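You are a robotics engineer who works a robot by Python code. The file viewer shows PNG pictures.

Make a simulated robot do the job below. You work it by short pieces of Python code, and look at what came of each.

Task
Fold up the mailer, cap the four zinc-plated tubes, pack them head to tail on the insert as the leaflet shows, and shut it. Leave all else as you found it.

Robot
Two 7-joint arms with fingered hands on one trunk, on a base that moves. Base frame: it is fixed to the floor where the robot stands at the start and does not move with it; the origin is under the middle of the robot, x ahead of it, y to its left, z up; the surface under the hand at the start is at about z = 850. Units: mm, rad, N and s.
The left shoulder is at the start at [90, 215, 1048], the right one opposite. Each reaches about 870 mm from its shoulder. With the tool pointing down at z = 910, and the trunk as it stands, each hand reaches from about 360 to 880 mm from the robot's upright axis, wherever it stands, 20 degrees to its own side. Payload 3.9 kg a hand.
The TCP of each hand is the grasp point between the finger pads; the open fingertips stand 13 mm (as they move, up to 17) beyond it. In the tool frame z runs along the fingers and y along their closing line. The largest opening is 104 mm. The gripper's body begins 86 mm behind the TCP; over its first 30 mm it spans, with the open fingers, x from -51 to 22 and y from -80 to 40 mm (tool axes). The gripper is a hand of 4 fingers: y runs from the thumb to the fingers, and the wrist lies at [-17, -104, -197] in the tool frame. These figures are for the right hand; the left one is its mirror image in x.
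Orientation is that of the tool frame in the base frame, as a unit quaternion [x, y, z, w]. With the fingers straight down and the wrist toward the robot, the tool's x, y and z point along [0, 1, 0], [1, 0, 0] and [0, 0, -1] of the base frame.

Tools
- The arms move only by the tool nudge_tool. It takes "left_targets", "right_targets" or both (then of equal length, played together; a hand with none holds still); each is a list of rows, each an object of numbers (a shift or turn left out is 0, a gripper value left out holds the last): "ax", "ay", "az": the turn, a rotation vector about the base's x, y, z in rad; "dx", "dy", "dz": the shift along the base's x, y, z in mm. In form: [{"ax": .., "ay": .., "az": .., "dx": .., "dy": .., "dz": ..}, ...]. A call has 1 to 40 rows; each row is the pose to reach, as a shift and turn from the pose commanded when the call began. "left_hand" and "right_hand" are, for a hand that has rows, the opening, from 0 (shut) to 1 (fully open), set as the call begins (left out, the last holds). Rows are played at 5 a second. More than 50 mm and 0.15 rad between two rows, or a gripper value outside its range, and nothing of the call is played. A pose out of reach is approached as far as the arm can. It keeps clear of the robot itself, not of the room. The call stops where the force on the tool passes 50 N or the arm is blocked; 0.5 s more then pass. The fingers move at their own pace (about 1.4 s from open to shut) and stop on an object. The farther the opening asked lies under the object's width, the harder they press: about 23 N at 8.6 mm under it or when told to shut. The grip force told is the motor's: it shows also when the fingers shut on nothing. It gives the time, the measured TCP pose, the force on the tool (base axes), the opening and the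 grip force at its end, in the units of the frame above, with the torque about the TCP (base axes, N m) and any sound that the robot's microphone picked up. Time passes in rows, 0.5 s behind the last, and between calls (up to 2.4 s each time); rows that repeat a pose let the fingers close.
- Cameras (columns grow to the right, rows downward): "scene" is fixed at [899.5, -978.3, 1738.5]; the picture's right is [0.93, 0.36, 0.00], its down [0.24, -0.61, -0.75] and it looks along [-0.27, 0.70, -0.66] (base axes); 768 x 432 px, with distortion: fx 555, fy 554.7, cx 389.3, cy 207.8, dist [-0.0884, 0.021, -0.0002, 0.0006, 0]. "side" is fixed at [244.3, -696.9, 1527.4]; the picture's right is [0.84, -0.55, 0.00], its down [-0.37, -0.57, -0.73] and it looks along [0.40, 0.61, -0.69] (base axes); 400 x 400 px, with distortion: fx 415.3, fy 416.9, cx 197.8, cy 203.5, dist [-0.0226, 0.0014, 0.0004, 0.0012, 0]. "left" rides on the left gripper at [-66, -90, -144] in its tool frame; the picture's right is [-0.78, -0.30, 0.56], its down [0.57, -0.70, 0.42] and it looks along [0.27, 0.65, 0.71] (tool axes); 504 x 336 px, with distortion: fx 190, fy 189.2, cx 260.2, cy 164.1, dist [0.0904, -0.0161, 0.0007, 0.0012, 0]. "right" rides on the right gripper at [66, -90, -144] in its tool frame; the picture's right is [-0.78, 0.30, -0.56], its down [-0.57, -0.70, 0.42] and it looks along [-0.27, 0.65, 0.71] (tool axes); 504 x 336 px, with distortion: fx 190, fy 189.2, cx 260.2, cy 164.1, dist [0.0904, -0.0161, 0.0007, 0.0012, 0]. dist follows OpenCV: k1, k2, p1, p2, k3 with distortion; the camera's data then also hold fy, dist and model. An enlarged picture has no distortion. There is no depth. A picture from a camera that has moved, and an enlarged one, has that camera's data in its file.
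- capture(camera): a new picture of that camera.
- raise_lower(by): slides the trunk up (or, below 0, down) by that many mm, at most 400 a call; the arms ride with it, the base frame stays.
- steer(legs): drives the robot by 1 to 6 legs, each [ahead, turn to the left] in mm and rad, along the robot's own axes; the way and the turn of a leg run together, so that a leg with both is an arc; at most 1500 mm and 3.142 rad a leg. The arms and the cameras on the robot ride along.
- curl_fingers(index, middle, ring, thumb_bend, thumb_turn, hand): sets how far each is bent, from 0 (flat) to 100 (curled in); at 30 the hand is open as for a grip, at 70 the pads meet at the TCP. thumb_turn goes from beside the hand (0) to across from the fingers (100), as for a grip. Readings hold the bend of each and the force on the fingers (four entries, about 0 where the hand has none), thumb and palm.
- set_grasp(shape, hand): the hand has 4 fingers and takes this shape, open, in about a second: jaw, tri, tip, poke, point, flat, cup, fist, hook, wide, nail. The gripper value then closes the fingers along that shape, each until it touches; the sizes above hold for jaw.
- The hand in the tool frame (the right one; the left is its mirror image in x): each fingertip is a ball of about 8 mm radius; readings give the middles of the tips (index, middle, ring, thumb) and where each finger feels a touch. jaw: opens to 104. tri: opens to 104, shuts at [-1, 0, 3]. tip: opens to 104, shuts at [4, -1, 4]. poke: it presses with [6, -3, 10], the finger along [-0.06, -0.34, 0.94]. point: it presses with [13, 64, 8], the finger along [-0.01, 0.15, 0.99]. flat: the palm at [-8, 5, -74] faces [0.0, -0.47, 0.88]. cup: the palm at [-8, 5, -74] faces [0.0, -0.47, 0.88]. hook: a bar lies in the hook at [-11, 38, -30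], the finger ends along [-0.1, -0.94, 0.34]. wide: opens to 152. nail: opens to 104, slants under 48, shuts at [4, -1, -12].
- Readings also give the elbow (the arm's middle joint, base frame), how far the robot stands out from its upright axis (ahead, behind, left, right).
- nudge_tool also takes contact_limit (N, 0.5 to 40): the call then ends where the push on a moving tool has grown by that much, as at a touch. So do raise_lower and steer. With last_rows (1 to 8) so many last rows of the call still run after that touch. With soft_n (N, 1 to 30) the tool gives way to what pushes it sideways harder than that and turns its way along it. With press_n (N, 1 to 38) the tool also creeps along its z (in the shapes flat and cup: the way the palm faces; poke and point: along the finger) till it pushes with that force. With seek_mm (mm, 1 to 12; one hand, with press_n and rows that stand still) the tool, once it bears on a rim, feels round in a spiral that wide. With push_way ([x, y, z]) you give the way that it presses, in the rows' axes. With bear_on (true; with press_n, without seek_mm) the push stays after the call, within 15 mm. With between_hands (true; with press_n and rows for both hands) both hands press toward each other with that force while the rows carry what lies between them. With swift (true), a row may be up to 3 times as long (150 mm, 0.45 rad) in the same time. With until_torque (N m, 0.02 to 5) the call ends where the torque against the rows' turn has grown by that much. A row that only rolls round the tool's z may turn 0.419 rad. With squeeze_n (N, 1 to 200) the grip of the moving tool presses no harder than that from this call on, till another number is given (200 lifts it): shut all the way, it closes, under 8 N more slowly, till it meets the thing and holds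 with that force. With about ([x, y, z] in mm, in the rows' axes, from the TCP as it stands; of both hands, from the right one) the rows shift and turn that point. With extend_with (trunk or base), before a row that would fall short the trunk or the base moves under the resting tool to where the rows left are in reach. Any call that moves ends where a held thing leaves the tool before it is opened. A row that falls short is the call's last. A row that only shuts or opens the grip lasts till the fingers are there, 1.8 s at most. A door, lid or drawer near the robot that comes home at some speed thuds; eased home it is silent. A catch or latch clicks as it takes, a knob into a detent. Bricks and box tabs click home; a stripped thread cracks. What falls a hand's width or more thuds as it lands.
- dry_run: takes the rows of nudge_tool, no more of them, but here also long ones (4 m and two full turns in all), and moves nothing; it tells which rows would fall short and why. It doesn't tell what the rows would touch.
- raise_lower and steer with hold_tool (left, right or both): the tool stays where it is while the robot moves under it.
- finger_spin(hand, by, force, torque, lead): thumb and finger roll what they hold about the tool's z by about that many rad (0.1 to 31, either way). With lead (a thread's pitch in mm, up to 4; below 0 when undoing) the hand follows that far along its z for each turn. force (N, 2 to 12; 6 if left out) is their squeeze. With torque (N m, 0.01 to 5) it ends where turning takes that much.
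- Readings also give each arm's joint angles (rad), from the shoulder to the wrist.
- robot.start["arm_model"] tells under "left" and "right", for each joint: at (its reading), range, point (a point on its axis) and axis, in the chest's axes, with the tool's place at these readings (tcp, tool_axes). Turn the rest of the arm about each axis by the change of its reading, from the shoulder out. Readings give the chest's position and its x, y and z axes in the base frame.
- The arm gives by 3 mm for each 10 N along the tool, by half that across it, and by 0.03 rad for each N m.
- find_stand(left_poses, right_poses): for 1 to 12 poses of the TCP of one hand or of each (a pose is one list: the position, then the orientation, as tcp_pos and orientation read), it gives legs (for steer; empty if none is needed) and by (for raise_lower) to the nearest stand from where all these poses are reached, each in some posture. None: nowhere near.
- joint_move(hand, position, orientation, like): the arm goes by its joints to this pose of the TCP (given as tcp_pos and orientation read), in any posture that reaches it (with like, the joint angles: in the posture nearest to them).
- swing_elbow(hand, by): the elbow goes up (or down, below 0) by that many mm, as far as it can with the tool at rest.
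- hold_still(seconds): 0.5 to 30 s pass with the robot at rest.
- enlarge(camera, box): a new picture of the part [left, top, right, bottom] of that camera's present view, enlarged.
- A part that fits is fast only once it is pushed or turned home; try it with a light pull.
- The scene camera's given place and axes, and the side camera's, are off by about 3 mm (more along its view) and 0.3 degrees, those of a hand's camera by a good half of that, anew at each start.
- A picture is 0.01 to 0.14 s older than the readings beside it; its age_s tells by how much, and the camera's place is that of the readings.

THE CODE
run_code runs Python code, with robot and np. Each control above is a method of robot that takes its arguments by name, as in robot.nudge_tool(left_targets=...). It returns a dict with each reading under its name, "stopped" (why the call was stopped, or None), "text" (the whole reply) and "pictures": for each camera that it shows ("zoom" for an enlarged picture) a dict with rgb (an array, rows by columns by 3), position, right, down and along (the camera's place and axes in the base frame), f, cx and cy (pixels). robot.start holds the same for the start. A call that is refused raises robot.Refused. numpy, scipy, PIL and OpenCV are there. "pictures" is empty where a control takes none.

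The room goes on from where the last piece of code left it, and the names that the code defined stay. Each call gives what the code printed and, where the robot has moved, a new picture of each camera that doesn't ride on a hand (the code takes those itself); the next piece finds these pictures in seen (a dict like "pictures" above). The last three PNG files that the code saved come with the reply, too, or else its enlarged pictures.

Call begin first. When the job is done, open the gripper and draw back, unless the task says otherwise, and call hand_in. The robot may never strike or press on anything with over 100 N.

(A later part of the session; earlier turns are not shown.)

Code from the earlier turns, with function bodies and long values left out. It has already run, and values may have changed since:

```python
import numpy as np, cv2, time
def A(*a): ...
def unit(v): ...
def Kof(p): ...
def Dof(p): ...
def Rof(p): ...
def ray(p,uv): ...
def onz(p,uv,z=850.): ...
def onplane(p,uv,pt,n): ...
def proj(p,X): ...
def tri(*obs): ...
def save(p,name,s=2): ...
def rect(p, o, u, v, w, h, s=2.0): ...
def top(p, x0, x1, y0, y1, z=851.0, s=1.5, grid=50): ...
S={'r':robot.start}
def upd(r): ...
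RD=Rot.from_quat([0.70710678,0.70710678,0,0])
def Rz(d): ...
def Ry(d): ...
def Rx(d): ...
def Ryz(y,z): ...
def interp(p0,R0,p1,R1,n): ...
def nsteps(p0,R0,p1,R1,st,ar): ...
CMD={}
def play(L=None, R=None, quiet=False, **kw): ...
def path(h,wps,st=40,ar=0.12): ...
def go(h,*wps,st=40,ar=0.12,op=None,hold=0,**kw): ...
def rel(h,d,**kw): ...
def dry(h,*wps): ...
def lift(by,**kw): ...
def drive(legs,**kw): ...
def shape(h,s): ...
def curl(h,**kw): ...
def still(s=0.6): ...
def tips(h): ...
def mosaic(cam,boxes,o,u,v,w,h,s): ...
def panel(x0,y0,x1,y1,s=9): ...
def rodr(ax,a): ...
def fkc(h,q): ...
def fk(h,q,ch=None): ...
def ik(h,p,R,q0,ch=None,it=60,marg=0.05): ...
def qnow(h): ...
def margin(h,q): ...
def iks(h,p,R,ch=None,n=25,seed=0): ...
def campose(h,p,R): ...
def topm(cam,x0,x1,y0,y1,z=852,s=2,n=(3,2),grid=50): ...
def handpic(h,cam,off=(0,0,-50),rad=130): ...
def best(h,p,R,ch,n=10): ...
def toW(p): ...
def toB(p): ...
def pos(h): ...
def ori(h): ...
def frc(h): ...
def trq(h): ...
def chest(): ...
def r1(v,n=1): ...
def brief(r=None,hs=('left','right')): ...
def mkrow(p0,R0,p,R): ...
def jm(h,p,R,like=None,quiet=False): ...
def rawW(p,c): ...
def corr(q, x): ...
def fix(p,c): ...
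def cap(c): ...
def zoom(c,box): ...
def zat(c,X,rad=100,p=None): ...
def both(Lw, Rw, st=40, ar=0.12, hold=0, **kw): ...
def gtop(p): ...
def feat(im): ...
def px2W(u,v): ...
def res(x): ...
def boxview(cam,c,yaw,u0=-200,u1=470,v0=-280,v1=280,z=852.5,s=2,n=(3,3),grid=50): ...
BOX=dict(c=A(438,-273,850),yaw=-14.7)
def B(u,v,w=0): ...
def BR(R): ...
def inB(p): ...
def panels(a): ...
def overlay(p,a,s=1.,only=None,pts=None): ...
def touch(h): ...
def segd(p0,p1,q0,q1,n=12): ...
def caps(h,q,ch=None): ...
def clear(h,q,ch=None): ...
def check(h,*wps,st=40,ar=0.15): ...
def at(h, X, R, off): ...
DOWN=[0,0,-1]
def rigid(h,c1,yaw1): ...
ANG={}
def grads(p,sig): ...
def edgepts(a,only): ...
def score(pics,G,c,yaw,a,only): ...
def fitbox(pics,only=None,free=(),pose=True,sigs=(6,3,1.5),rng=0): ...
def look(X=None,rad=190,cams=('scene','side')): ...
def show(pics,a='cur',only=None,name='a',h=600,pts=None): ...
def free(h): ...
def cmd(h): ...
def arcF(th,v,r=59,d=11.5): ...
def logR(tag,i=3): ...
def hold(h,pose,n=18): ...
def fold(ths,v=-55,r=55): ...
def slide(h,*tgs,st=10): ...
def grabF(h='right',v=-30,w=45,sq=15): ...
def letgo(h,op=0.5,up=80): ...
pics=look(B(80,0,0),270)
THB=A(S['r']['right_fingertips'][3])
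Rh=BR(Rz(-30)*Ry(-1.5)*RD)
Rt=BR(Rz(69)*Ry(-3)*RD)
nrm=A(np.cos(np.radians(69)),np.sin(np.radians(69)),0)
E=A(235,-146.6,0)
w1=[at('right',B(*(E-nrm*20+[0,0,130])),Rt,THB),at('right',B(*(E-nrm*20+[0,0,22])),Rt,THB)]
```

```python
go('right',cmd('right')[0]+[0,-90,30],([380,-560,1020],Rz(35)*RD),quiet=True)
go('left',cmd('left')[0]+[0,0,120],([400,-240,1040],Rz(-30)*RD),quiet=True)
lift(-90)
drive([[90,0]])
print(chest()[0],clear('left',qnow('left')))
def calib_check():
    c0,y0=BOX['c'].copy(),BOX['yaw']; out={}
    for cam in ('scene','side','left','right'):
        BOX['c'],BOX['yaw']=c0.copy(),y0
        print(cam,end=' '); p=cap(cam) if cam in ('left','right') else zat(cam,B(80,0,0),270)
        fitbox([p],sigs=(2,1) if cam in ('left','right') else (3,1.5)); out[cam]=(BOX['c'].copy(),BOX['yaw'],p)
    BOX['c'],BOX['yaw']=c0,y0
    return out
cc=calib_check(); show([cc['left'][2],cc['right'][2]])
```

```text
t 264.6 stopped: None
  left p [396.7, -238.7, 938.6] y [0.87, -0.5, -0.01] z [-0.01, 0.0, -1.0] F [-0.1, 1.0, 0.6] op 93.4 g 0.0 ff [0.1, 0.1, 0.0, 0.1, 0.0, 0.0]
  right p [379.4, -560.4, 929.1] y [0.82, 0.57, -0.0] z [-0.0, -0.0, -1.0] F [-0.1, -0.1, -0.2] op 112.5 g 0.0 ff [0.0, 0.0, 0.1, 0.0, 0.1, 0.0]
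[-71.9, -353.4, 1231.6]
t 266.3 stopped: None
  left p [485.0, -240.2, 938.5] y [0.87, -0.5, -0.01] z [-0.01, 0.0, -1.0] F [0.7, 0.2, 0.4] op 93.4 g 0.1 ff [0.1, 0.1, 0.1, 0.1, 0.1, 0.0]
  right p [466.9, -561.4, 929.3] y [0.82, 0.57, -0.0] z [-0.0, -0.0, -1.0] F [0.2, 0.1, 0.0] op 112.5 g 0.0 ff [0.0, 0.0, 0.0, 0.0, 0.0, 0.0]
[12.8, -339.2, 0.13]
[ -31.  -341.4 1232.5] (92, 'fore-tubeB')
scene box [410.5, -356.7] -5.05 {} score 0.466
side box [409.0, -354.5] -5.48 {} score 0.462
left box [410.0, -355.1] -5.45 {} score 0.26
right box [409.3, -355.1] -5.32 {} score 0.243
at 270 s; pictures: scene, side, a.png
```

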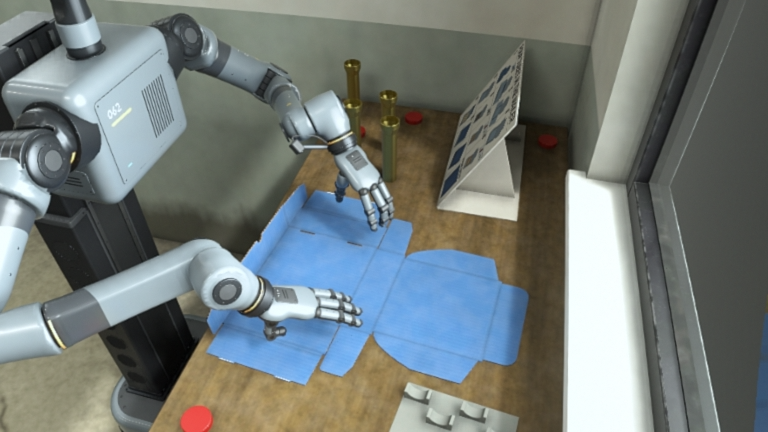

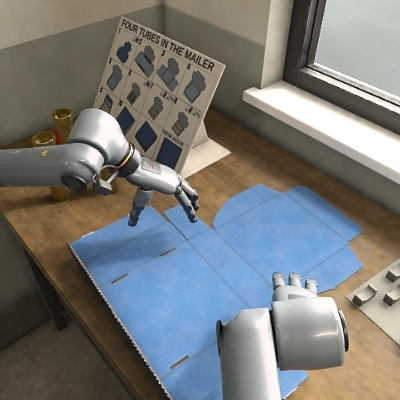

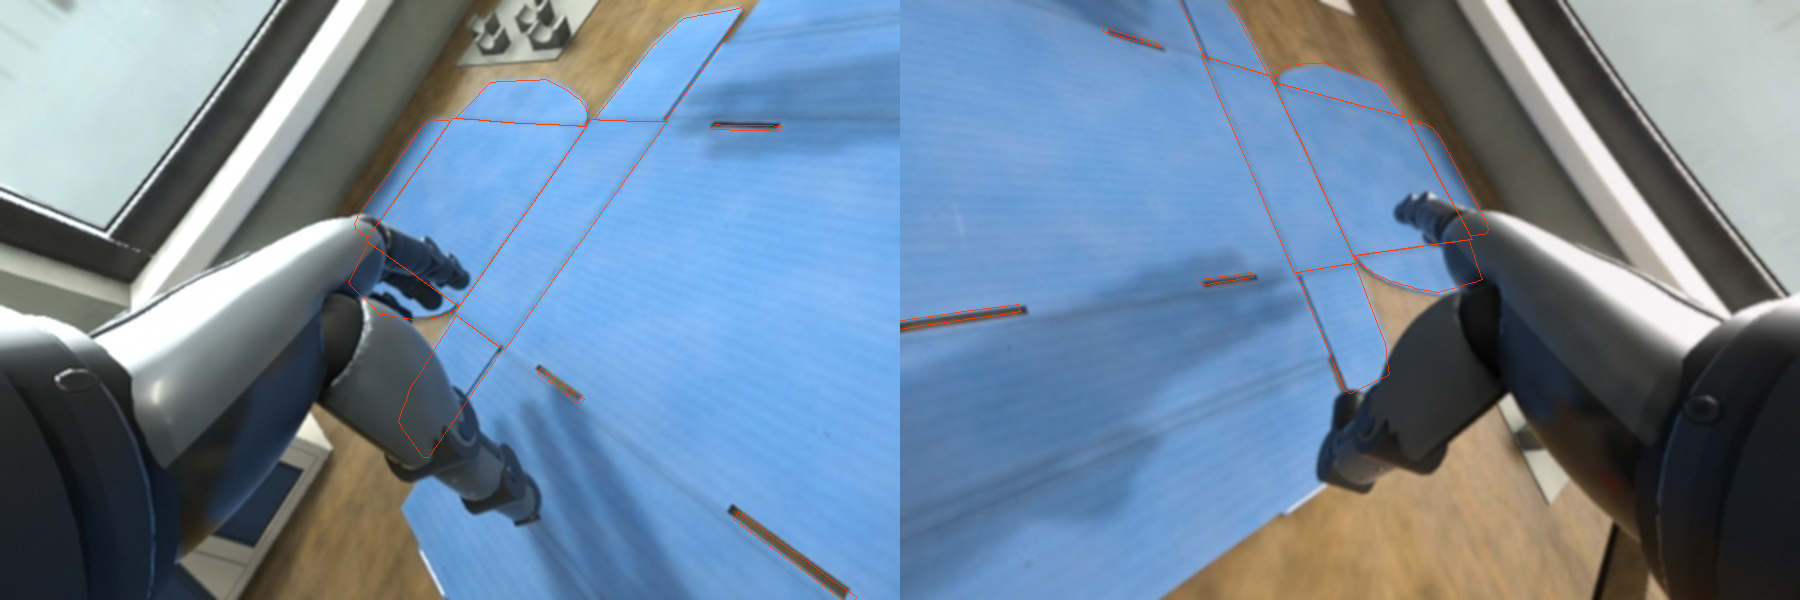

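```python
def cgo(h,*wps,**kw):
    if not check(h,*wps): raise RuntimeError('check failed')
    r=go(h,*wps,**kw)
    bad=[k for k in r if 'reach' in k]
    if bad or (r['stopped'] and 'contact_limit' not in kw): raise RuntimeError(str([(k,r[k]) for k in bad])+str(r['stopped']))
    return r
BOX['c']=A(409.7,-355.4,850); BOX['yaw']=-5.3
Rh=BR(Rz(-30)*Ry(-1.5)*RD); Rt=BR(Rz(69)*Ry(-3)*RD)
cgo('right',at('right',B(*(E-nrm*20+[0,0,80])),Rt,THB),at('right',B(*(E-nrm*20+[0,0,22])),Rt,THB))
cgo('left',(B(15,25,70),Rh),quiet=True); hold('left',(B(15,25,14),Rh),16)
rel('right',[0,0,-20],st=3,contact_limit=2); print(touch('right'),[r1(inB(t)) for t in tips('right')])
show([zat('scene',tips('right')[3],60),zat('right',tips('right')[3],50)],pts=tips('right')[3])
```

```text
check right ok clear (50, 'palm-table') joint margin 0.39 q [0.79, 0.72, -0.73, 1.25, 1.49, -1.01, -0.77]
t 274.3 stopped: None
  right p [636.6, -512.8, 863.8] y [0.44, 0.89, 0.05] z [0.02, 0.05, -1.0] F [1.0, -0.0, -0.6] op 112.5 g 0.1 ff [0.0, 0.0, 0.0, 0.1, 0.0, 0.0]
check left ok clear (102, 'fore-tubeB') joint margin 0.26 q [0.37, 0.64, -0.88, 2.26, 0.34, -1.31, 0.61]
hold left [None, [72.3, -1.3, 4.3], None, [-46.4, 53.6, 3.9]] [0.0, 7.2, 0.0, 0.0, 9.9, 0.0]
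t 281.6 stopped: stopped in row 7 (right hand): the force on the tool changed by as much as was asked; the commanded pose now lies on the row's line, as far along as the tool got
  right p [633.0, -512.0, 847.7] y [0.44, 0.89, 0.05] z [0.02, 0.05, -1.0] F [0.6, 0.0, 1.2] op 112.5 g 0.6 ff [0.0, 0.0, 0.0, 0.0, 0.4, 0.0]
   left_still pressing with : 16
   left_touch : [None, [9.1, 64.3, 12.8], None, [-4.6, -66.7, 8.0]]
   right_touch : [None, None, None, [1.4, -29.7, -3.7]]
   stopped in row 7 (right hand) : the force on the tool changed by as much as was asked; the commanded pose now lies on the row's line, as far along as the tool got
[None, None, None, [224.8, -162.6, -0.2]] [[255.2, -41.2, 26.3], [284.2, -42.8, 22.3], [307.5, -59.4, 26.8], [225.1, -164.5, 8.9]]
at 282 s; pictures: scene, side, a.png
```

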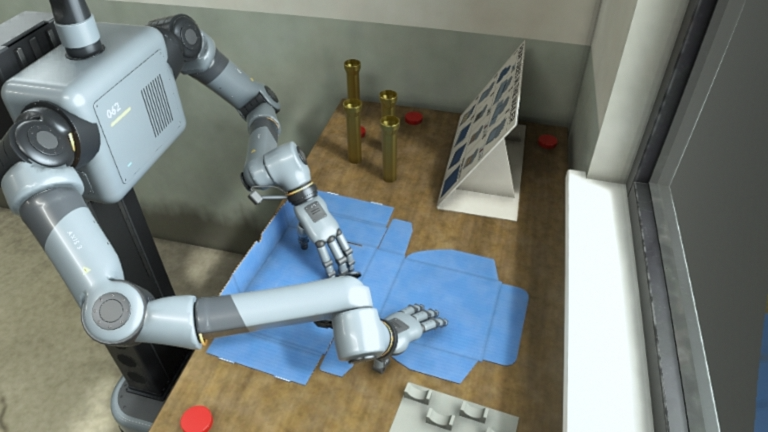

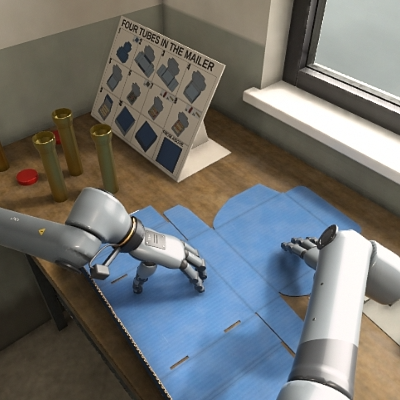

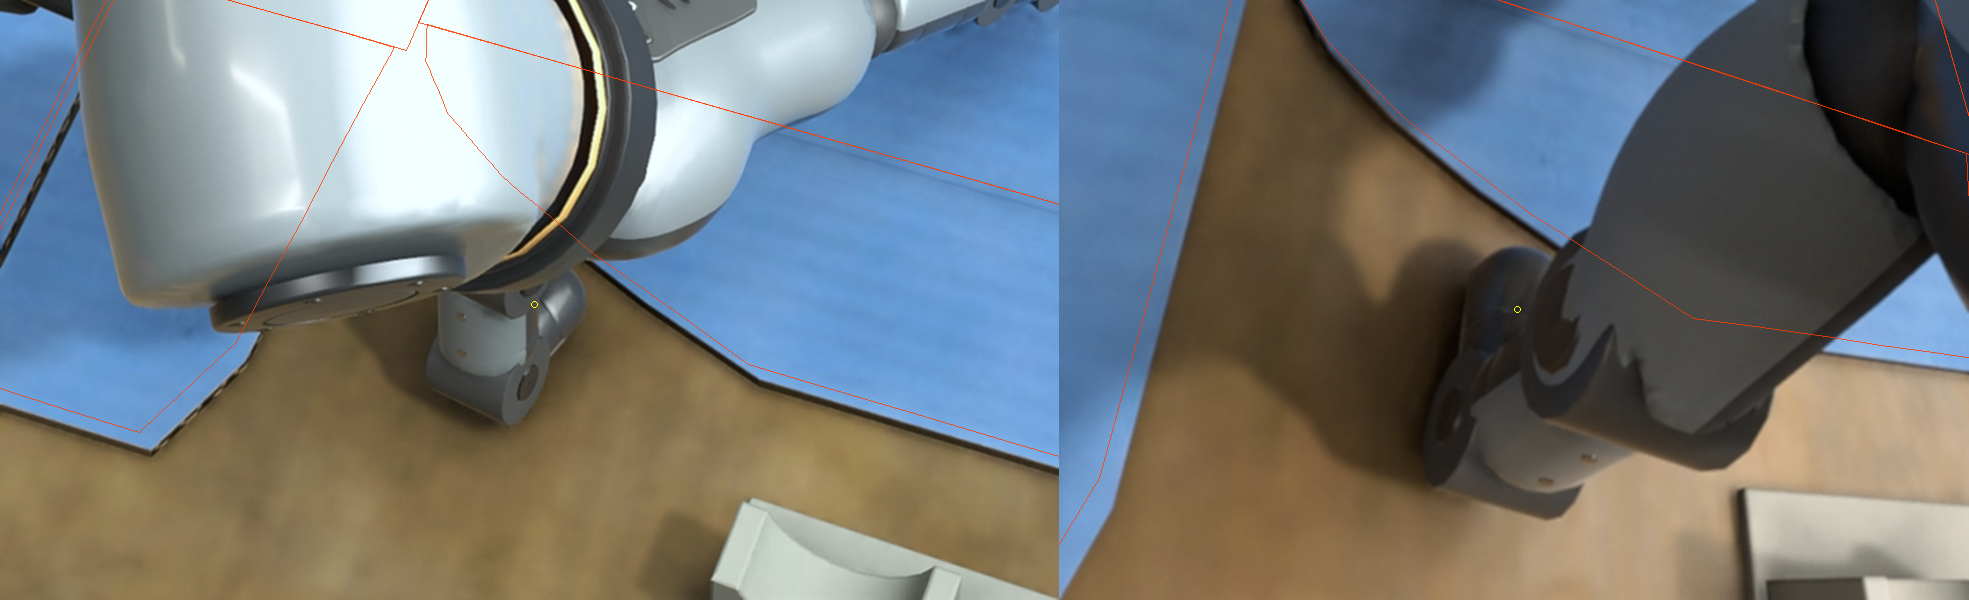

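```python
nW=Rz(BOX['yaw']).apply(nrm)
for d in (8,5,5,5):
    go('right',pos('right')+nW*d,st=2,press_n=3,push_way=DOWN,quiet=True); logR(d)
show([zat('scene',tips('right')[3],60),zat('right',tips('right')[3],50)],pts=tips('right')[3])
```

```text
8 [229.4, -157.7, 8.8] [None, None, None, [226.5, -153.1, 0.7]] [0.0, 0.0, 0.0, 0.0, 2.1, 0.0] [-0.1, -1.2, 2.8] [0.0, 7.5, 0.0, 0.0, 9.3, 0.0] None []
5 [230.6, -154.9, 8.5] [None, None, None, [231.7, -150.4, -0.1]] [0.1, 0.0, 0.1, 0.0, 5.3, 0.0] [-1.5, -2.5, 4.9] [0.1, 6.9, 0.0, 0.0, 8.9, 0.1] None []
5 [231.0, -153.1, 9.0] [None, None, None, [233.4, -147.8, 0.5]] [0.1, 0.0, 0.0, 0.0, 6.9, 0.0] [-1.0, -4.4, 3.3] [0.0, 7.8, 0.1, 0.0, 8.9, 0.0] None []
5 [235.9, -147.7, 8.9] [None, None, None, [237.5, -141.8, 1.1]] [0.0, 0.0, 0.0, 0.0, 6.5, 0.0] [-1.6, -3.8, 3.4] [0.0, 4.9, 0.0, 0.0, 11.0, 0.0] None []
at 289 s; pictures: scene, side, a.png
```

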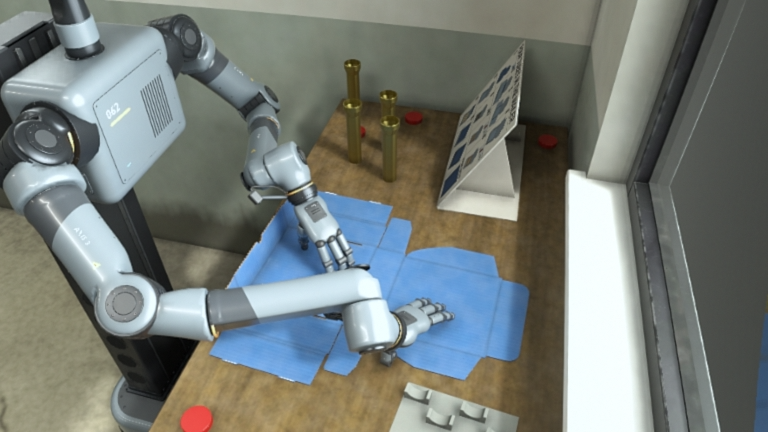

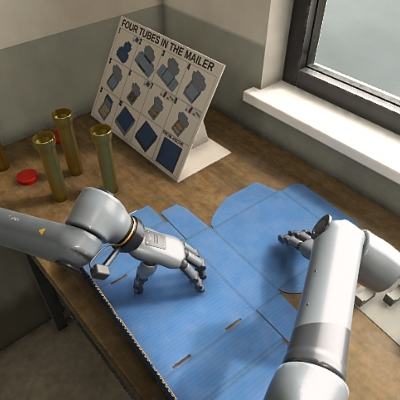

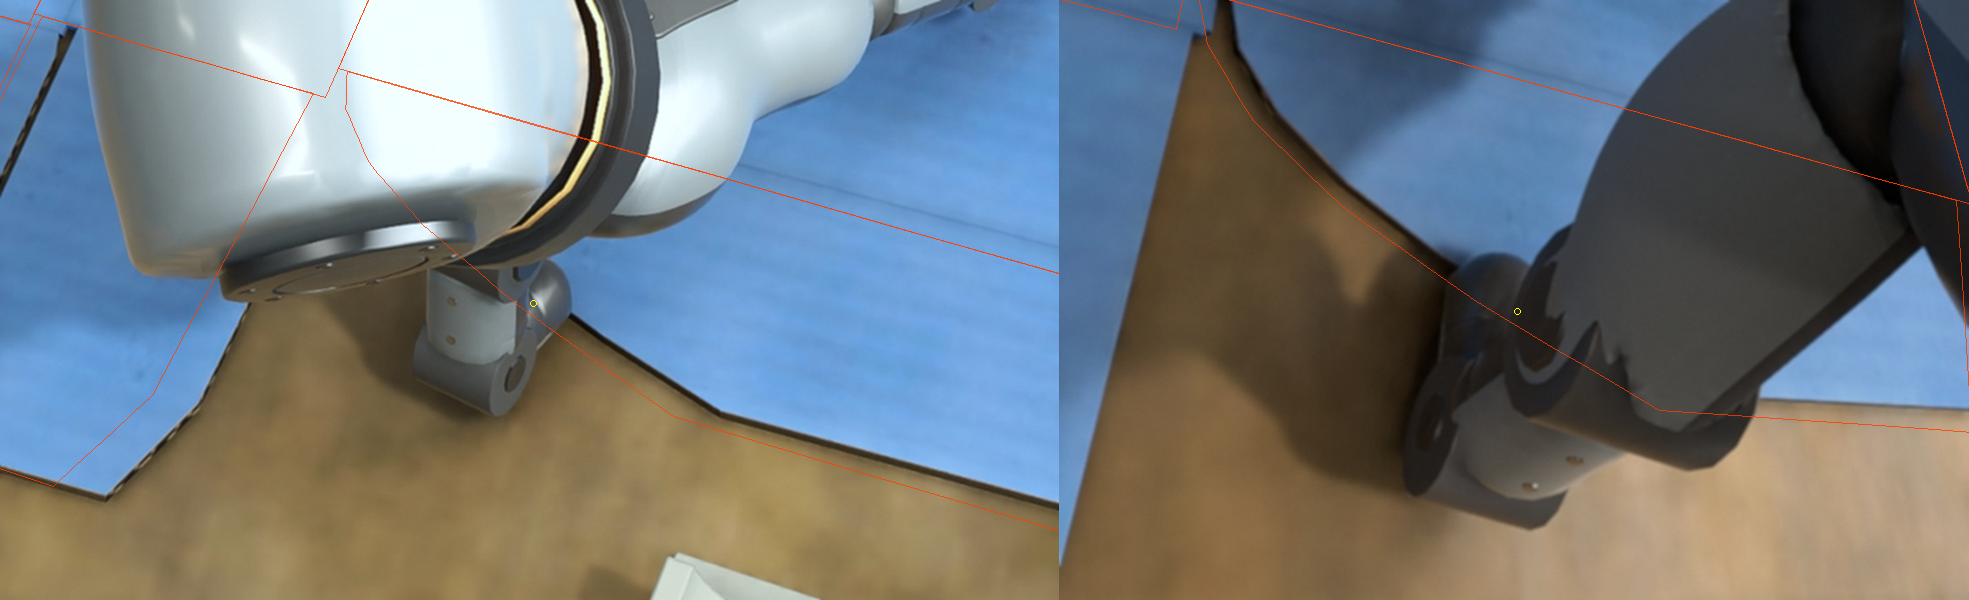

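```python
rel('left',[0,0,90],quiet=True)
go('right',pos('right')+[0,42,0],st=6,press_n=1.5,push_way=DOWN,quiet=True); logR('push')
go('right',pos('right')+[-3,-10,5],pos('right')+[-10,-30,110],quiet=True)
BOX['c']=A(410,-340,850); BOX['yaw']=2
pics=look(B(80,0,0),270); fitbox(pics,rng=20,sigs=(8,4,2)); fitbox(pics,free=('F',),sigs=(3,1.5)); show(pics)
def Rscoop(phi,tilt=70,yaw=0): return BR(Rz(yaw)*Ry(-phi)*Rx(tilt)*Rz(-90)*RD)
FMID=A(-11,60,4)
def arcB(th,r,v,d=11.5,lid=0):
    t=np.radians(th); t2=np.radians(th+lid)
    return B(109.5+67.3*np.cos(t)+(r-67.3)*np.cos(t2)+d*np.sin(t2),v,2.8+67.3*np.sin(t)+(r-67.3)*np.sin(t2)-d*np.cos(t2))
check('right',at('right',B(230,-200,150),Rscoop(60,40),FMID),at('right',B(230,-190,60),Rscoop(15),FMID),at('right',B(230,-100,12),Rscoop(15),FMID))
check('right',at('right',B(230,-200,150),Rscoop(60,40),FMID),at('right',B(230,-190,60),Rscoop(15),FMID),at('right',B(230,-100,12),Rscoop(15),FMID),*[at('right',arcB(th,120,-100,lid=12),Rscoop(min(th+12,95)),FMID) for th in (20,45,70,95,125)])
```

```text
push [232.5, -102.8, 9.8] [None, None, None, [230.7, -98.0, 0.9]] [0.0, 0.1, 0.1, 0.1, 2.9, 0.0] [0.8, -1.0, 3.1] [0.0, 0.0, 0.0, 0.0, 0.1, 0.0] None []
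box [414.7, -341.9] 2.53 {} score 0.993
box [415.0, -341.9] 2.49 {'F': 87.6} score 0.946
check right ok clear (34, 'palm-table') joint margin 0.31 q [0.63, 0.15, -0.07, 1.32, 0.75, -1.54, 1.76]
check right ok clear (27, 'fore-table') joint margin 0.24 q [-0.55, 0.36, -0.2, 2.27, 1.8, -0.39, -0.0]
at 295 s; pictures: scene, side, a.png
```

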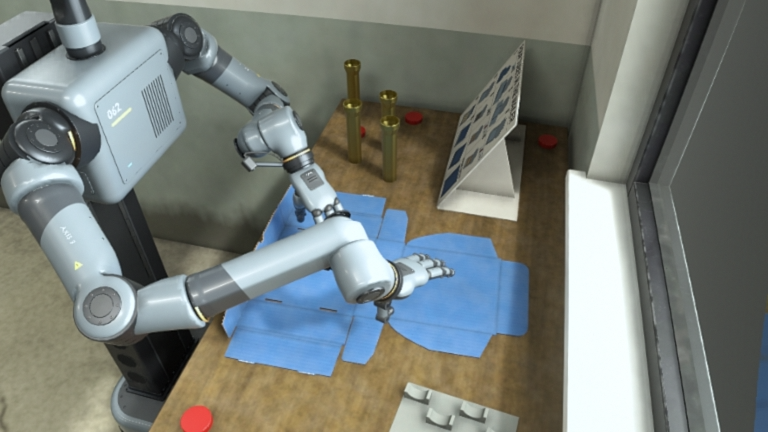

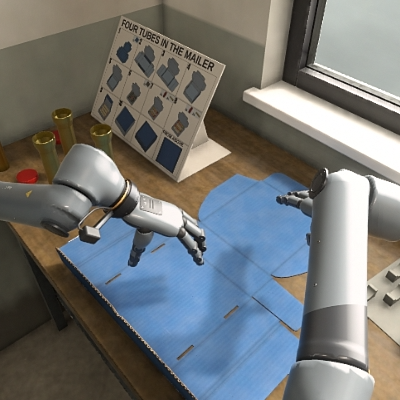

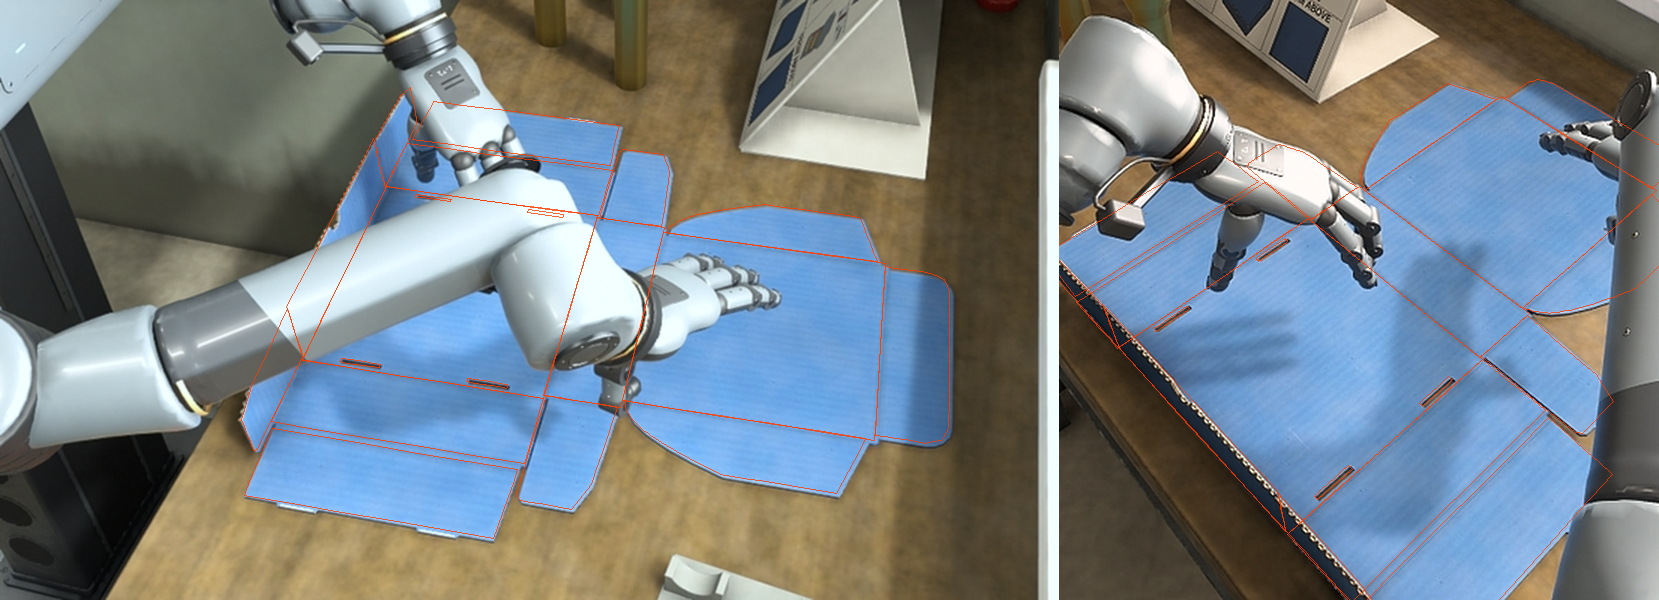

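```python
lib7 = r'''
def polypts(P,step=15):
    P=np.asarray(P); c=P.mean(0); out=[c]
    for i in range(len(P)):
        a,b=P[i],P[(i+1)%len(P)]; n=max(2,int(np.linalg.norm(b-a)/step)+1)
        for f in (1,0.7,0.35): out+=list(c+f*(np.linspace(a,b,n)-c))
    return np.array(out)
def boxpts(a=None,T=None,skip=()):
    out={}
    for k,P in panels(ANG if a is None else a).items():
        if k.startswith('slot') or k in skip: continue
        X=polypts(P)
        if T is not None: X=T(X)
        out[k]=Rz(BOX['yaw']).apply(X)+BOX['c']
    return out
def clearbox(h,q,PP,parts=('upper','fore','wrist','cam','palm')):
    out={}
    for nm,a,b,r in caps(h,q):
        if nm not in parts: continue
        w=(1e9,'')
        for k,P in PP.items():
            d=b-a; t=np.clip(((P-a)@d)/(d@d),0,1); m=np.linalg.norm(P-(a+t[:,None]*d),axis=1).min()-r
            if m<w[0]: w=(round(float(m)),k)
        out[nm]=w
    return out
def armgap(ql=None,qr=None):
    ql=qnow('left') if ql is None else ql; qr=qnow('right') if qr is None else qr
    return min((round(float(segd(a,b,c,d)-r-s)),n+'-'+m) for n,a,b,r in caps('left',ql) for m,c,d,s in caps('right',qr))
'''
open('lib7.py','w').write(lib7); exec(lib7)
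cgo('right',at('right',B(220,-230,150),Rscoop(70,30),FMID),quiet=True)
shape('right','jaw'); go('right',None,op=1,hold=5,quiet=True); print(S['r']['right_fingertips'])
cgo('right',at('right',B(225,-190,60),Rscoop(12),FMID),at('right',B(225,-172,25),Rscoop(12),FMID))
print(qnow('right'),toW(S['r']['right_elbow']))
def tiltT(al,piv=(260,0,0)):
    return lambda X: Ry(al).apply(X-A(piv))+A(piv)
print(clearbox('right',qnow('right'),boxpts(T=tiltT(22))))
check('left',(B(-111,5,120),BR(RD)),(B(-111,5,45),BR(RD)),(B(*tiltT(22)(A(-111,5,45))),BR(Ry(22)*RD)))
```

```text
check right ok clear (101, 'fore-table') joint margin 0.09 q [0.05, -0.31, -0.1, 1.95, -0.43, -0.78, 1.61]
jaw [[12.0, 59.8, 2.8], [-11.3, 66.0, 2.7], [-34.3, 63.7, -1.0], [0.2, -58.8, 2.2]] [30.0, 26.0, 27.0, 32.0, 98.0]
[[11.9, 53.4, 3.8], [-11.4, 60.0, 4.1], [-35.2, 59.3, -0.1], [0.2, -59.5, 1.1]]
check right ok clear (48, 'palm-table') joint margin 0.24 q [0.68, 0.19, 0.1, 1.25, 0.74, -1.69, 1.65]
t 304.8 stopped: None
  right p [642.3, -485.6, 932.4] y [0.2, -0.33, -0.92] z [0.03, 0.94, -0.33] F [-0.7, -0.2, -0.7] op 96.1 g 0.0 ff [0.0, 0.0, 0.0, 0.1, 0.1, 0.0]
[ 0.7  0.3  0.   1.3  0.9 -1.7  1.7] [ 254.1 -619.4 1031.7]
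{'upper': (51, 'IR'), 'fore': (12, 'IR'), 'wrist': (79, 'IR'), 'palm': (25, 'BR'), 'cam': (159, 'IR')}
check left IK FAIL clear (83, 'palm-table') joint margin 0.05 q [-0.09, -0.35, -0.81, 2.21, -0.62, -1.96, 0.42]
at 305 s; pictures: scene, side
```

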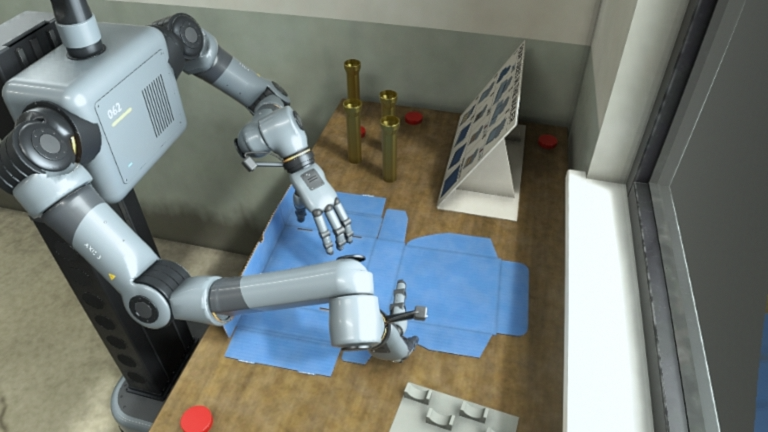

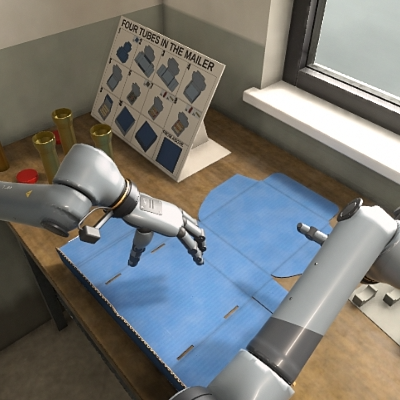

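```python
r=upd(robot.raise_lower(by=50,hold_tool='both')); CMD.clear(); brief()
r=upd(robot.swing_elbow(hand='right',by=70)); print(qnow('right'),toW(r['right_elbow']))
print(clearbox('right',qnow('right'),boxpts(T=tiltT(22))))
Pl=B(*tiltT(22)(A(-111,5,45))); print(Pl)
check('left',(B(-111,5,120),BR(RD)),(B(-111,5,45),BR(RD)),(Pl,BR(Ry(5)*RD)))
dry('left',(B(-111,5,120),BR(RD)),(B(-111,5,45),BR(RD)),(Pl,BR(Ry(8)*RD)))
```

```text
t 308.3 stopped: None
  left p [423.6, -329.9, 944.3] y [0.82, -0.58, 0.03] z [0.02, -0.01, -1.0] F [0.4, -0.9, -0.1] op 100.9 g 0.1 ff [0.0, 0.1, 0.0, 0.0, 0.0, 0.0]
  right p [641.8, -486.0, 932.1] y [0.2, -0.33, -0.92] z [0.03, 0.94, -0.33] F [0.0, -0.6, -0.1] op 96.1 g 0.0 ff [0.0, 0.1, 0.0, 0.0, 0.0, 0.0]
[ 0.8  0.7 -0.7  1.2  1.5 -1.2  1.8] [ 259.2 -711.2 1146.4]
{'upper': (158, 'FR'), 'fore': (105, 'FR'), 'wrist': (79, 'IR'), 'palm': (24, 'BR'), 'cam': (160, 'IR')}
[ 347.7 -339.9 1030.7]
check left ok clear (83, 'palm-table') joint margin 0.06 q [0.02, -0.1, -0.92, 2.26, -0.54, -1.95, 0.66]
every row is in reach
left fingertips at the last pose, as now bent (base frame): [[450.0, -293.0, 1021.0], [446.0, -271.0, 1019.0], [442.0, -247.0, 1022.0], [332.0, -302.0, 1038.0]]
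at 310 s; pictures: scene, side
```

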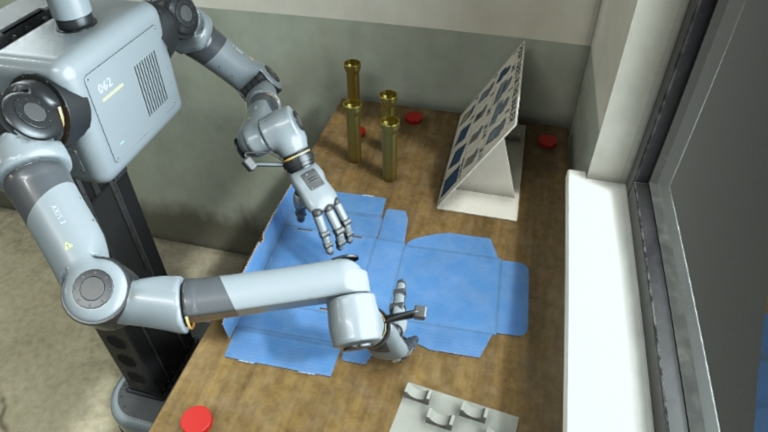

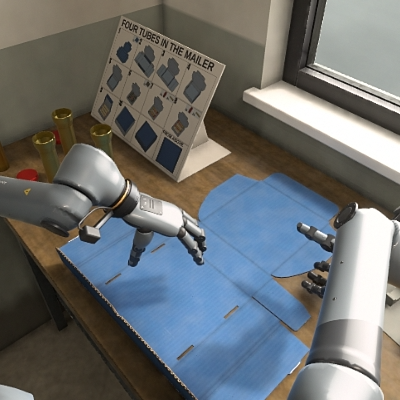

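```python
grabF('left',v=-20,w=42,sq=23)
G0=inB(pos('left')); print(G0,touch('left'))
def liftpose(al): return (B(*tiltT(al,(300,0,0))(G0)),BR(Ry(al*0.5)*RD))
go('left',liftpose(4),liftpose(8),liftpose(12),st=10); print(touch('left'))
show(look(B(120,-50,40),200),a=None)
```

```text
[14.7, 3.9, 4.7, 0.1, 23.0, 0.0]
[-109.9  -23.8   41.5] [[-110.3, -30.7, 36.9], [-111.5, -12.8, 38.6], [-111.0, 6.3, 40.1], [-114.9, -22.7, 39.7]]
t 320.8 stopped: None
  left p [324.0, -366.3, 975.5] y [0.99, 0.04, -0.1] z [-0.1, -0.0, -0.99] F [0.0, 0.2, -0.8] op 0.0 g 23.6 ff [14.1, 3.8, 5.0, 0.0, 22.7, 0.0]
   left_touch : [[-7.1, -1.6, 4.0], [11.0, -1.1, 2.6], [29.6, -1.2, 0.7], [1.1, -3.2, 3.6]]
[[-94.0, -27.5, 121.7], [-93.3, -9.4, 123.1], [-93.2, 9.2, 125.0], [-95.5, -19.3, 122.3]]
at 321 s; pictures: scene, side, a.png
```

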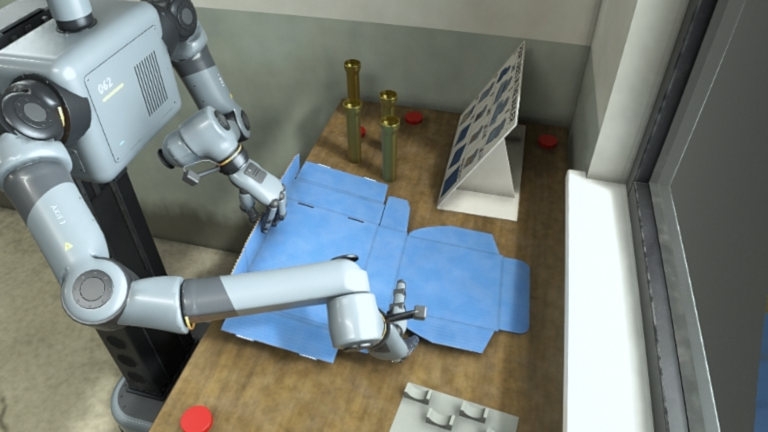

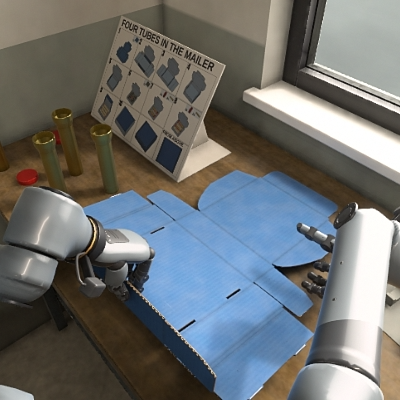

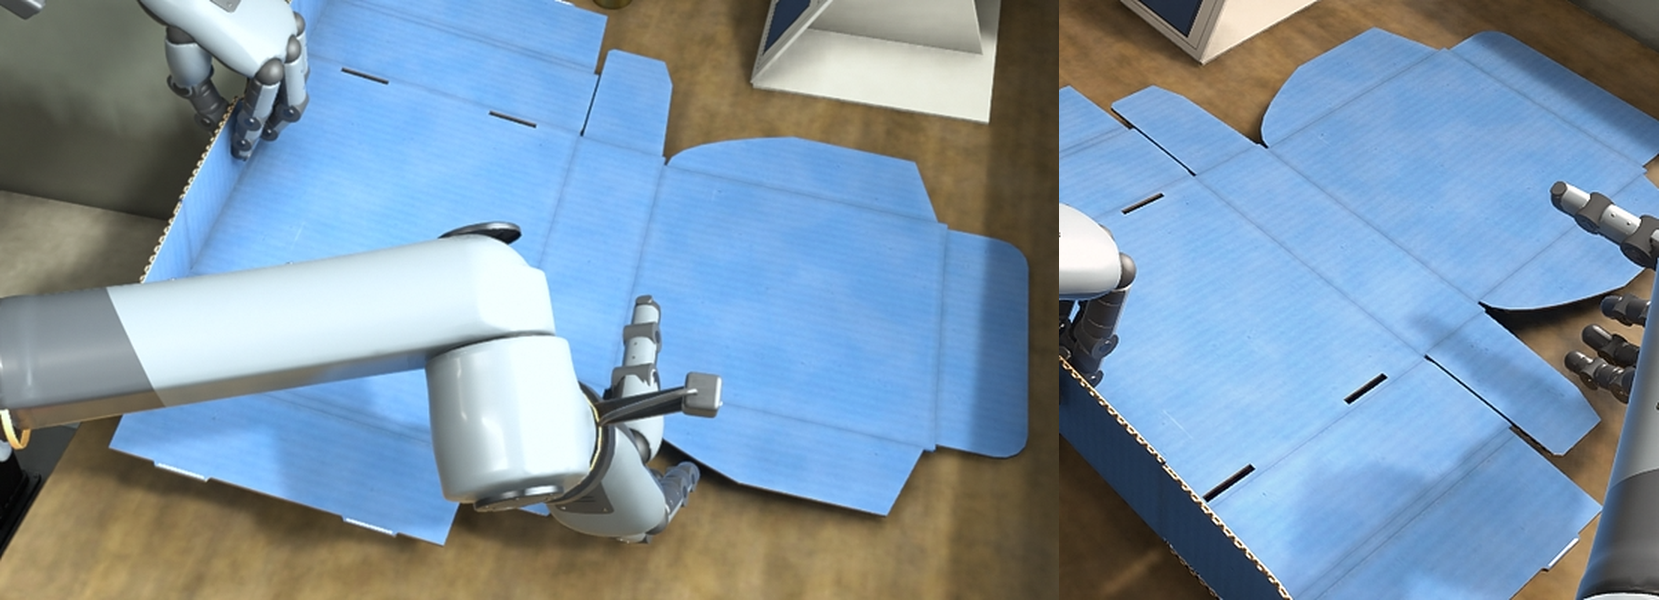

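```python
go('left',liftpose(16),liftpose(19),st=10); print(touch('left'))
pics=look(B(200,-50,40),150); show(pics,a=None)
def pk(pics,*uvs,h=600):
    # picks in the composite picture -> observations
    out=[]; W=[int(p['rgb'].shape[1]*h/p['rgb'].shape[0]) for p in pics]; X=np.r_[0,np.cumsum(W)]
    for u,v in uvs:
        i=int(np.searchsorted(X,u,side='right')-1); s=h/pics[i]['rgb'].shape[0]
        out.append((pics[i],((u-X[i]+.5)/s-.5,(v+.5)/s-.5)))
    return out
def tr(pics,*uvs,h=600):
    x,e=tri(*pk(pics,*uvs,h=h)); print('W',r1(x),'box',r1(inB(x)),e); return x
```

```text
t 326.4 stopped: None
  left p [343.6, -365.3, 1024.0] y [0.99, 0.04, -0.17] z [-0.17, -0.01, -0.99] F [-0.2, 0.4, -0.9] op 0.0 g 22.9 ff [14.3, 3.9, 4.9, 0.1, 23.4, 0.1]
   left_touch : [[-6.9, -1.5, 4.5], [11.2, -1.5, 3.4], [30.6, -1.8, 0.2], [0.1, -4.7, 2.6]]
[[-74.6, -27.1, 169.8], [-74.3, -9.0, 170.9], [-74.0, 10.4, 174.0], [-77.4, -20.1, 172.2]]
at 327 s; pictures: scene, side, a.png
```

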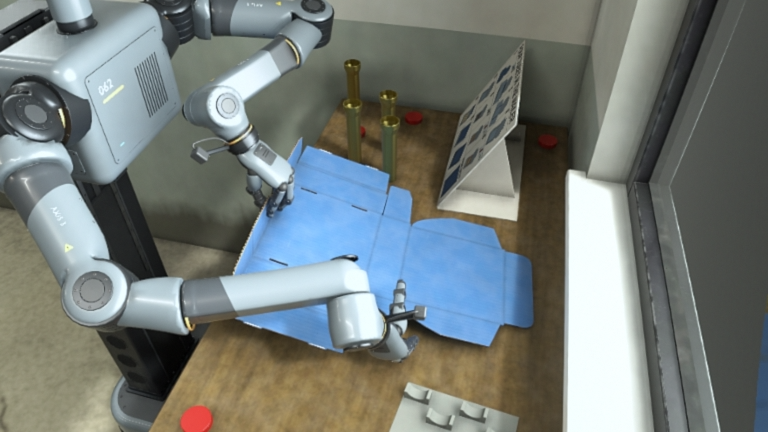

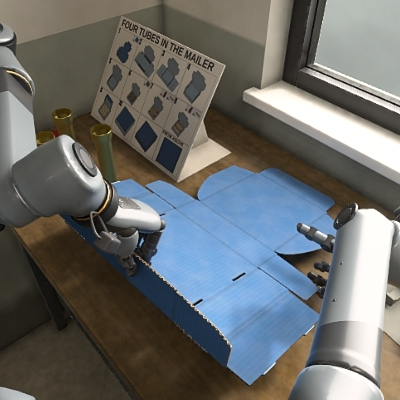

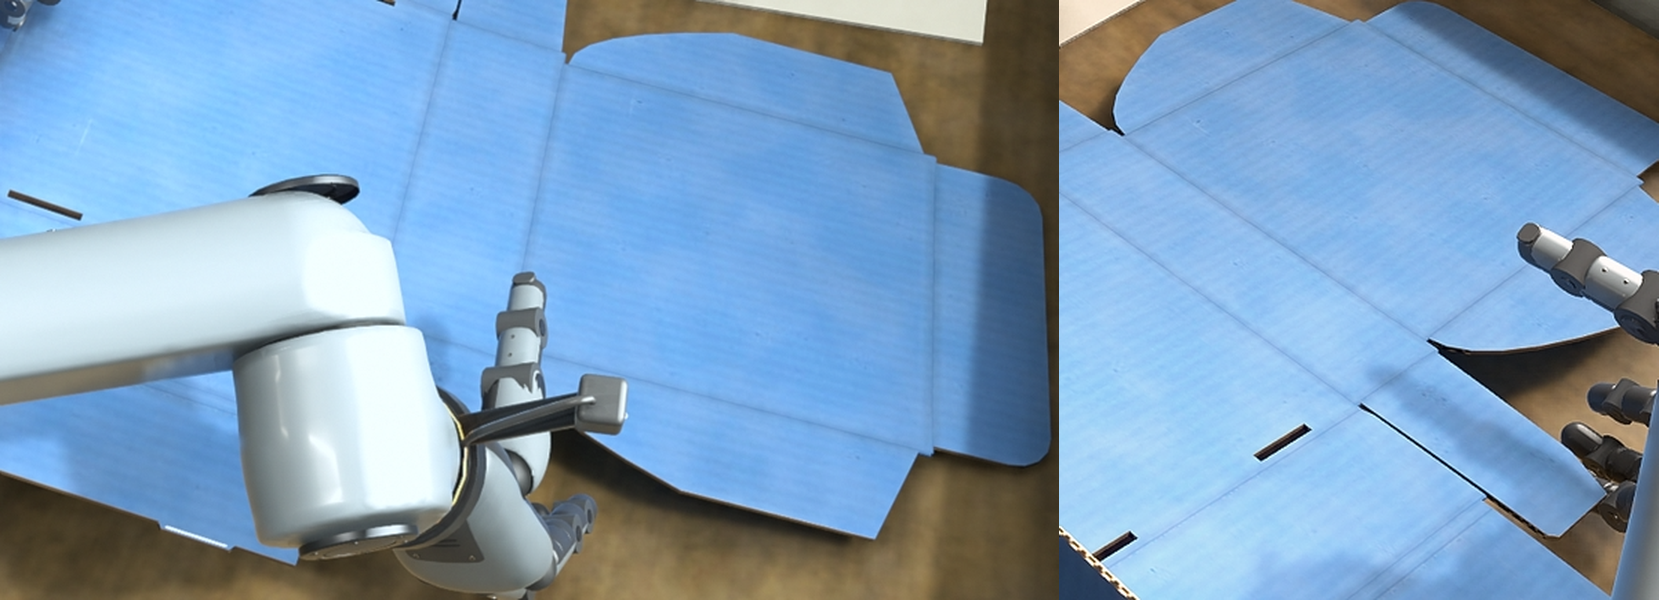

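```python
tr(pics,(568,65),(1123,135)); tr(pics,(935,157),(1359,20)); tr(pics,(932,455),(1644,185))
print([r1(inB(t)) for t in tips('right')])
pr=zoom('right',[100,60,340,260]); save(pr,'a',1.6)
```

```text
W [601.6, -219.7, 898.9] box [191.7, 114.0, 48.9] [0.0, 0.0]
W [809.8, -208.0, 862.0] box [400.2, 116.6, 12.0] [0.7, 0.7]
W [824.5, -412.3, 860.9] box [406.1, -88.1, 10.9] [1.4, 1.4]
[[242.6, -167.8, 34.4], [221.1, -169.7, 23.5], [197.4, -173.3, 20.6], [209.3, -131.9, 136.9]]
at 329 s; pictures: a.png
```

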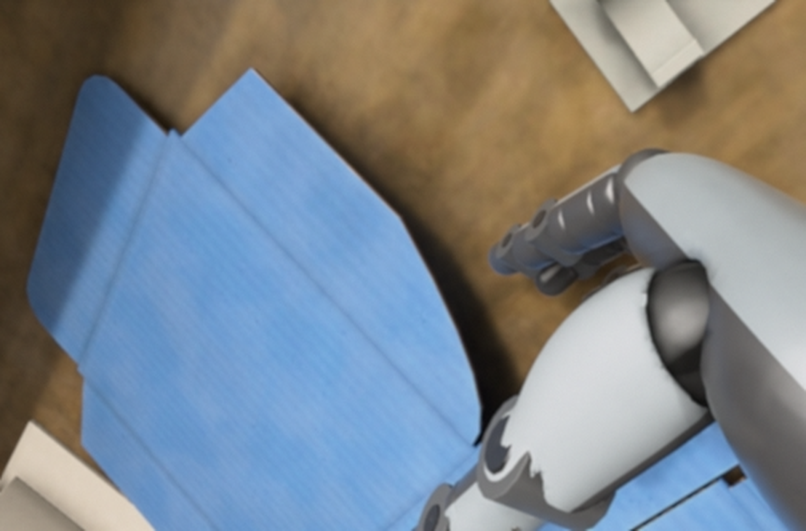

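```python
Rs=Rscoop(3,76)
cgo('right',at('right',B(236,-165,14),Rs,FMID),quiet=True); print([r1(inB(t)) for t in tips('right')])
go('right',at('right',B(236,-80,14),Rs,FMID),st=8,contact_limit=4); logR('in',1)
show(look(B(200,-50,40),150),a=None)
```

```text
check right ok clear (31, 'palm-table') joint margin 0.65 q [0.99, 0.52, -0.7, 0.69, 1.67, -1.33, 1.58]
[[257.8, -164.7, 22.7], [234.9, -166.2, 14.9], [211.1, -170.1, 15.3], [239.9, -139.3, 131.9]]
t 335.8 stopped: None
  right p [663.1, -399.7, 923.7] y [0.06, -0.24, -0.97] z [-0.03, 0.97, -0.24] F [-0.5, 0.6, 0.3] op 101.4 g 0.0 ff [0.3, 0.0, 0.2, 0.0, 0.0, 0.1]
   left_touch : [[-8.0, 0.1, 5.4], [9.8, -1.8, 2.1], [28.8, -4.0, -0.9], [0.3, -3.5, 2.8]]
   right_touch : [[14.8, 41.0, -27.2], None, None, None]
in [237.2, -79.0, 14.0] [[262.1, -104.7, 41.3], None, None, None] [0.3, 0.0, 0.2, 0.0, 0.0, 0.1] [-0.5, 0.6, 0.3] [17.2, 2.2, 2.2, 0.0, 21.9, 0.0] None []
at 336 s; pictures: scene, side, a.png
```

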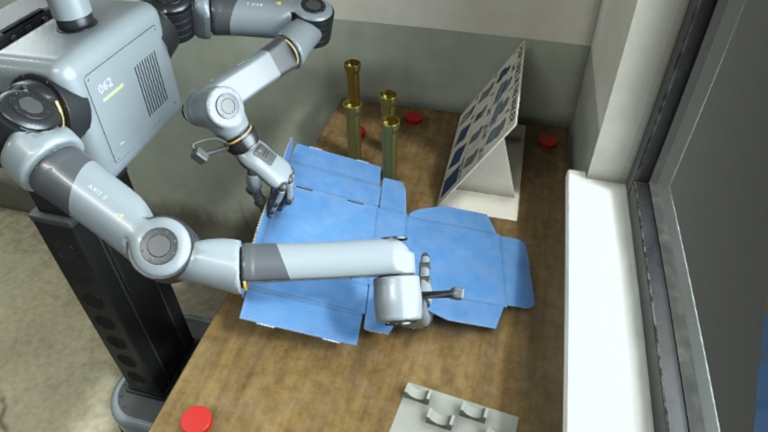

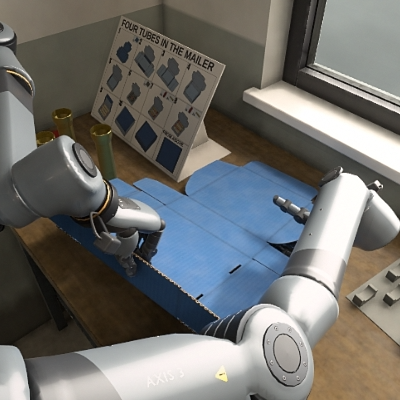

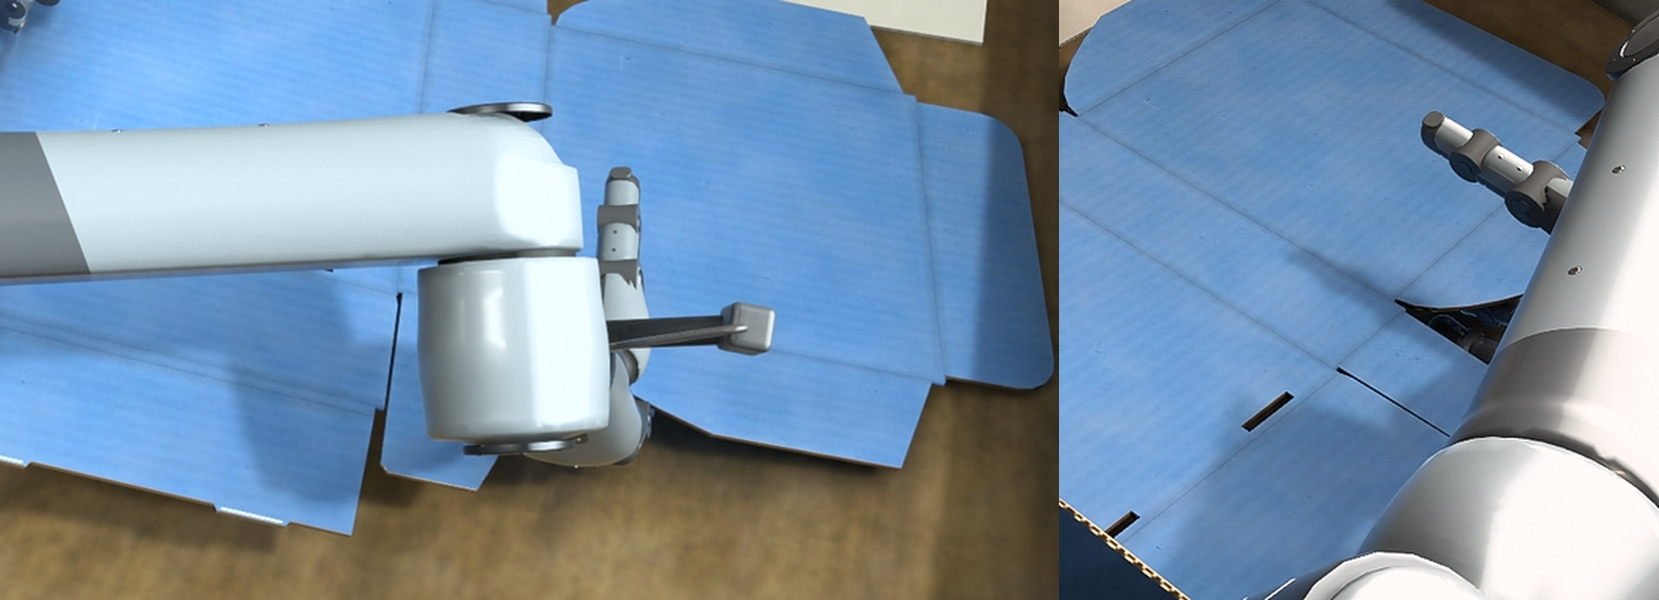

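```python
Rs=Rscoop(0,87)
cgo('right',at('right',B(236,-76,24),Rs,FMID),st=5,ar=0.05,quiet=True); logR('lvl',1)
go('left',liftpose(14),liftpose(9),st=10,quiet=True); logR('mid',1)
go('left',liftpose(4),liftpose(0.3),st=8); logR('down',1)
pics=look(B(120,0,40),230); show(pics,a=None)
```

```text
check right IK FAIL clear (27, 'palm-table') joint margin 0.24 q [1.13, 0.27, -0.45, 0.28, 1.59, -1.39, 1.43]
Traceback (most recent call last):
  File "code51", line 3, in <module>
    cgo('right',at('right',B(236,-76,24),Rs,FMID),st=5,ar=0.05,quiet=True); logR('lvl',1)
    ~~~^^^^^^^^^^^^^^^^^^^^^^^^^^^^^^^^^^^^^^^^^^^^^^^^^^^^^^^^^^^^^^^^^^^
  File "code42", line 3, in cgo
    if not check(h,*wps): raise RuntimeError('check failed')
                          ^^^^^^^^^^^^^^^^^^^^^^^^^^^^^^^^^^
RuntimeError: check failed
at 336 s; pictures: none, as the robot has not moved
```

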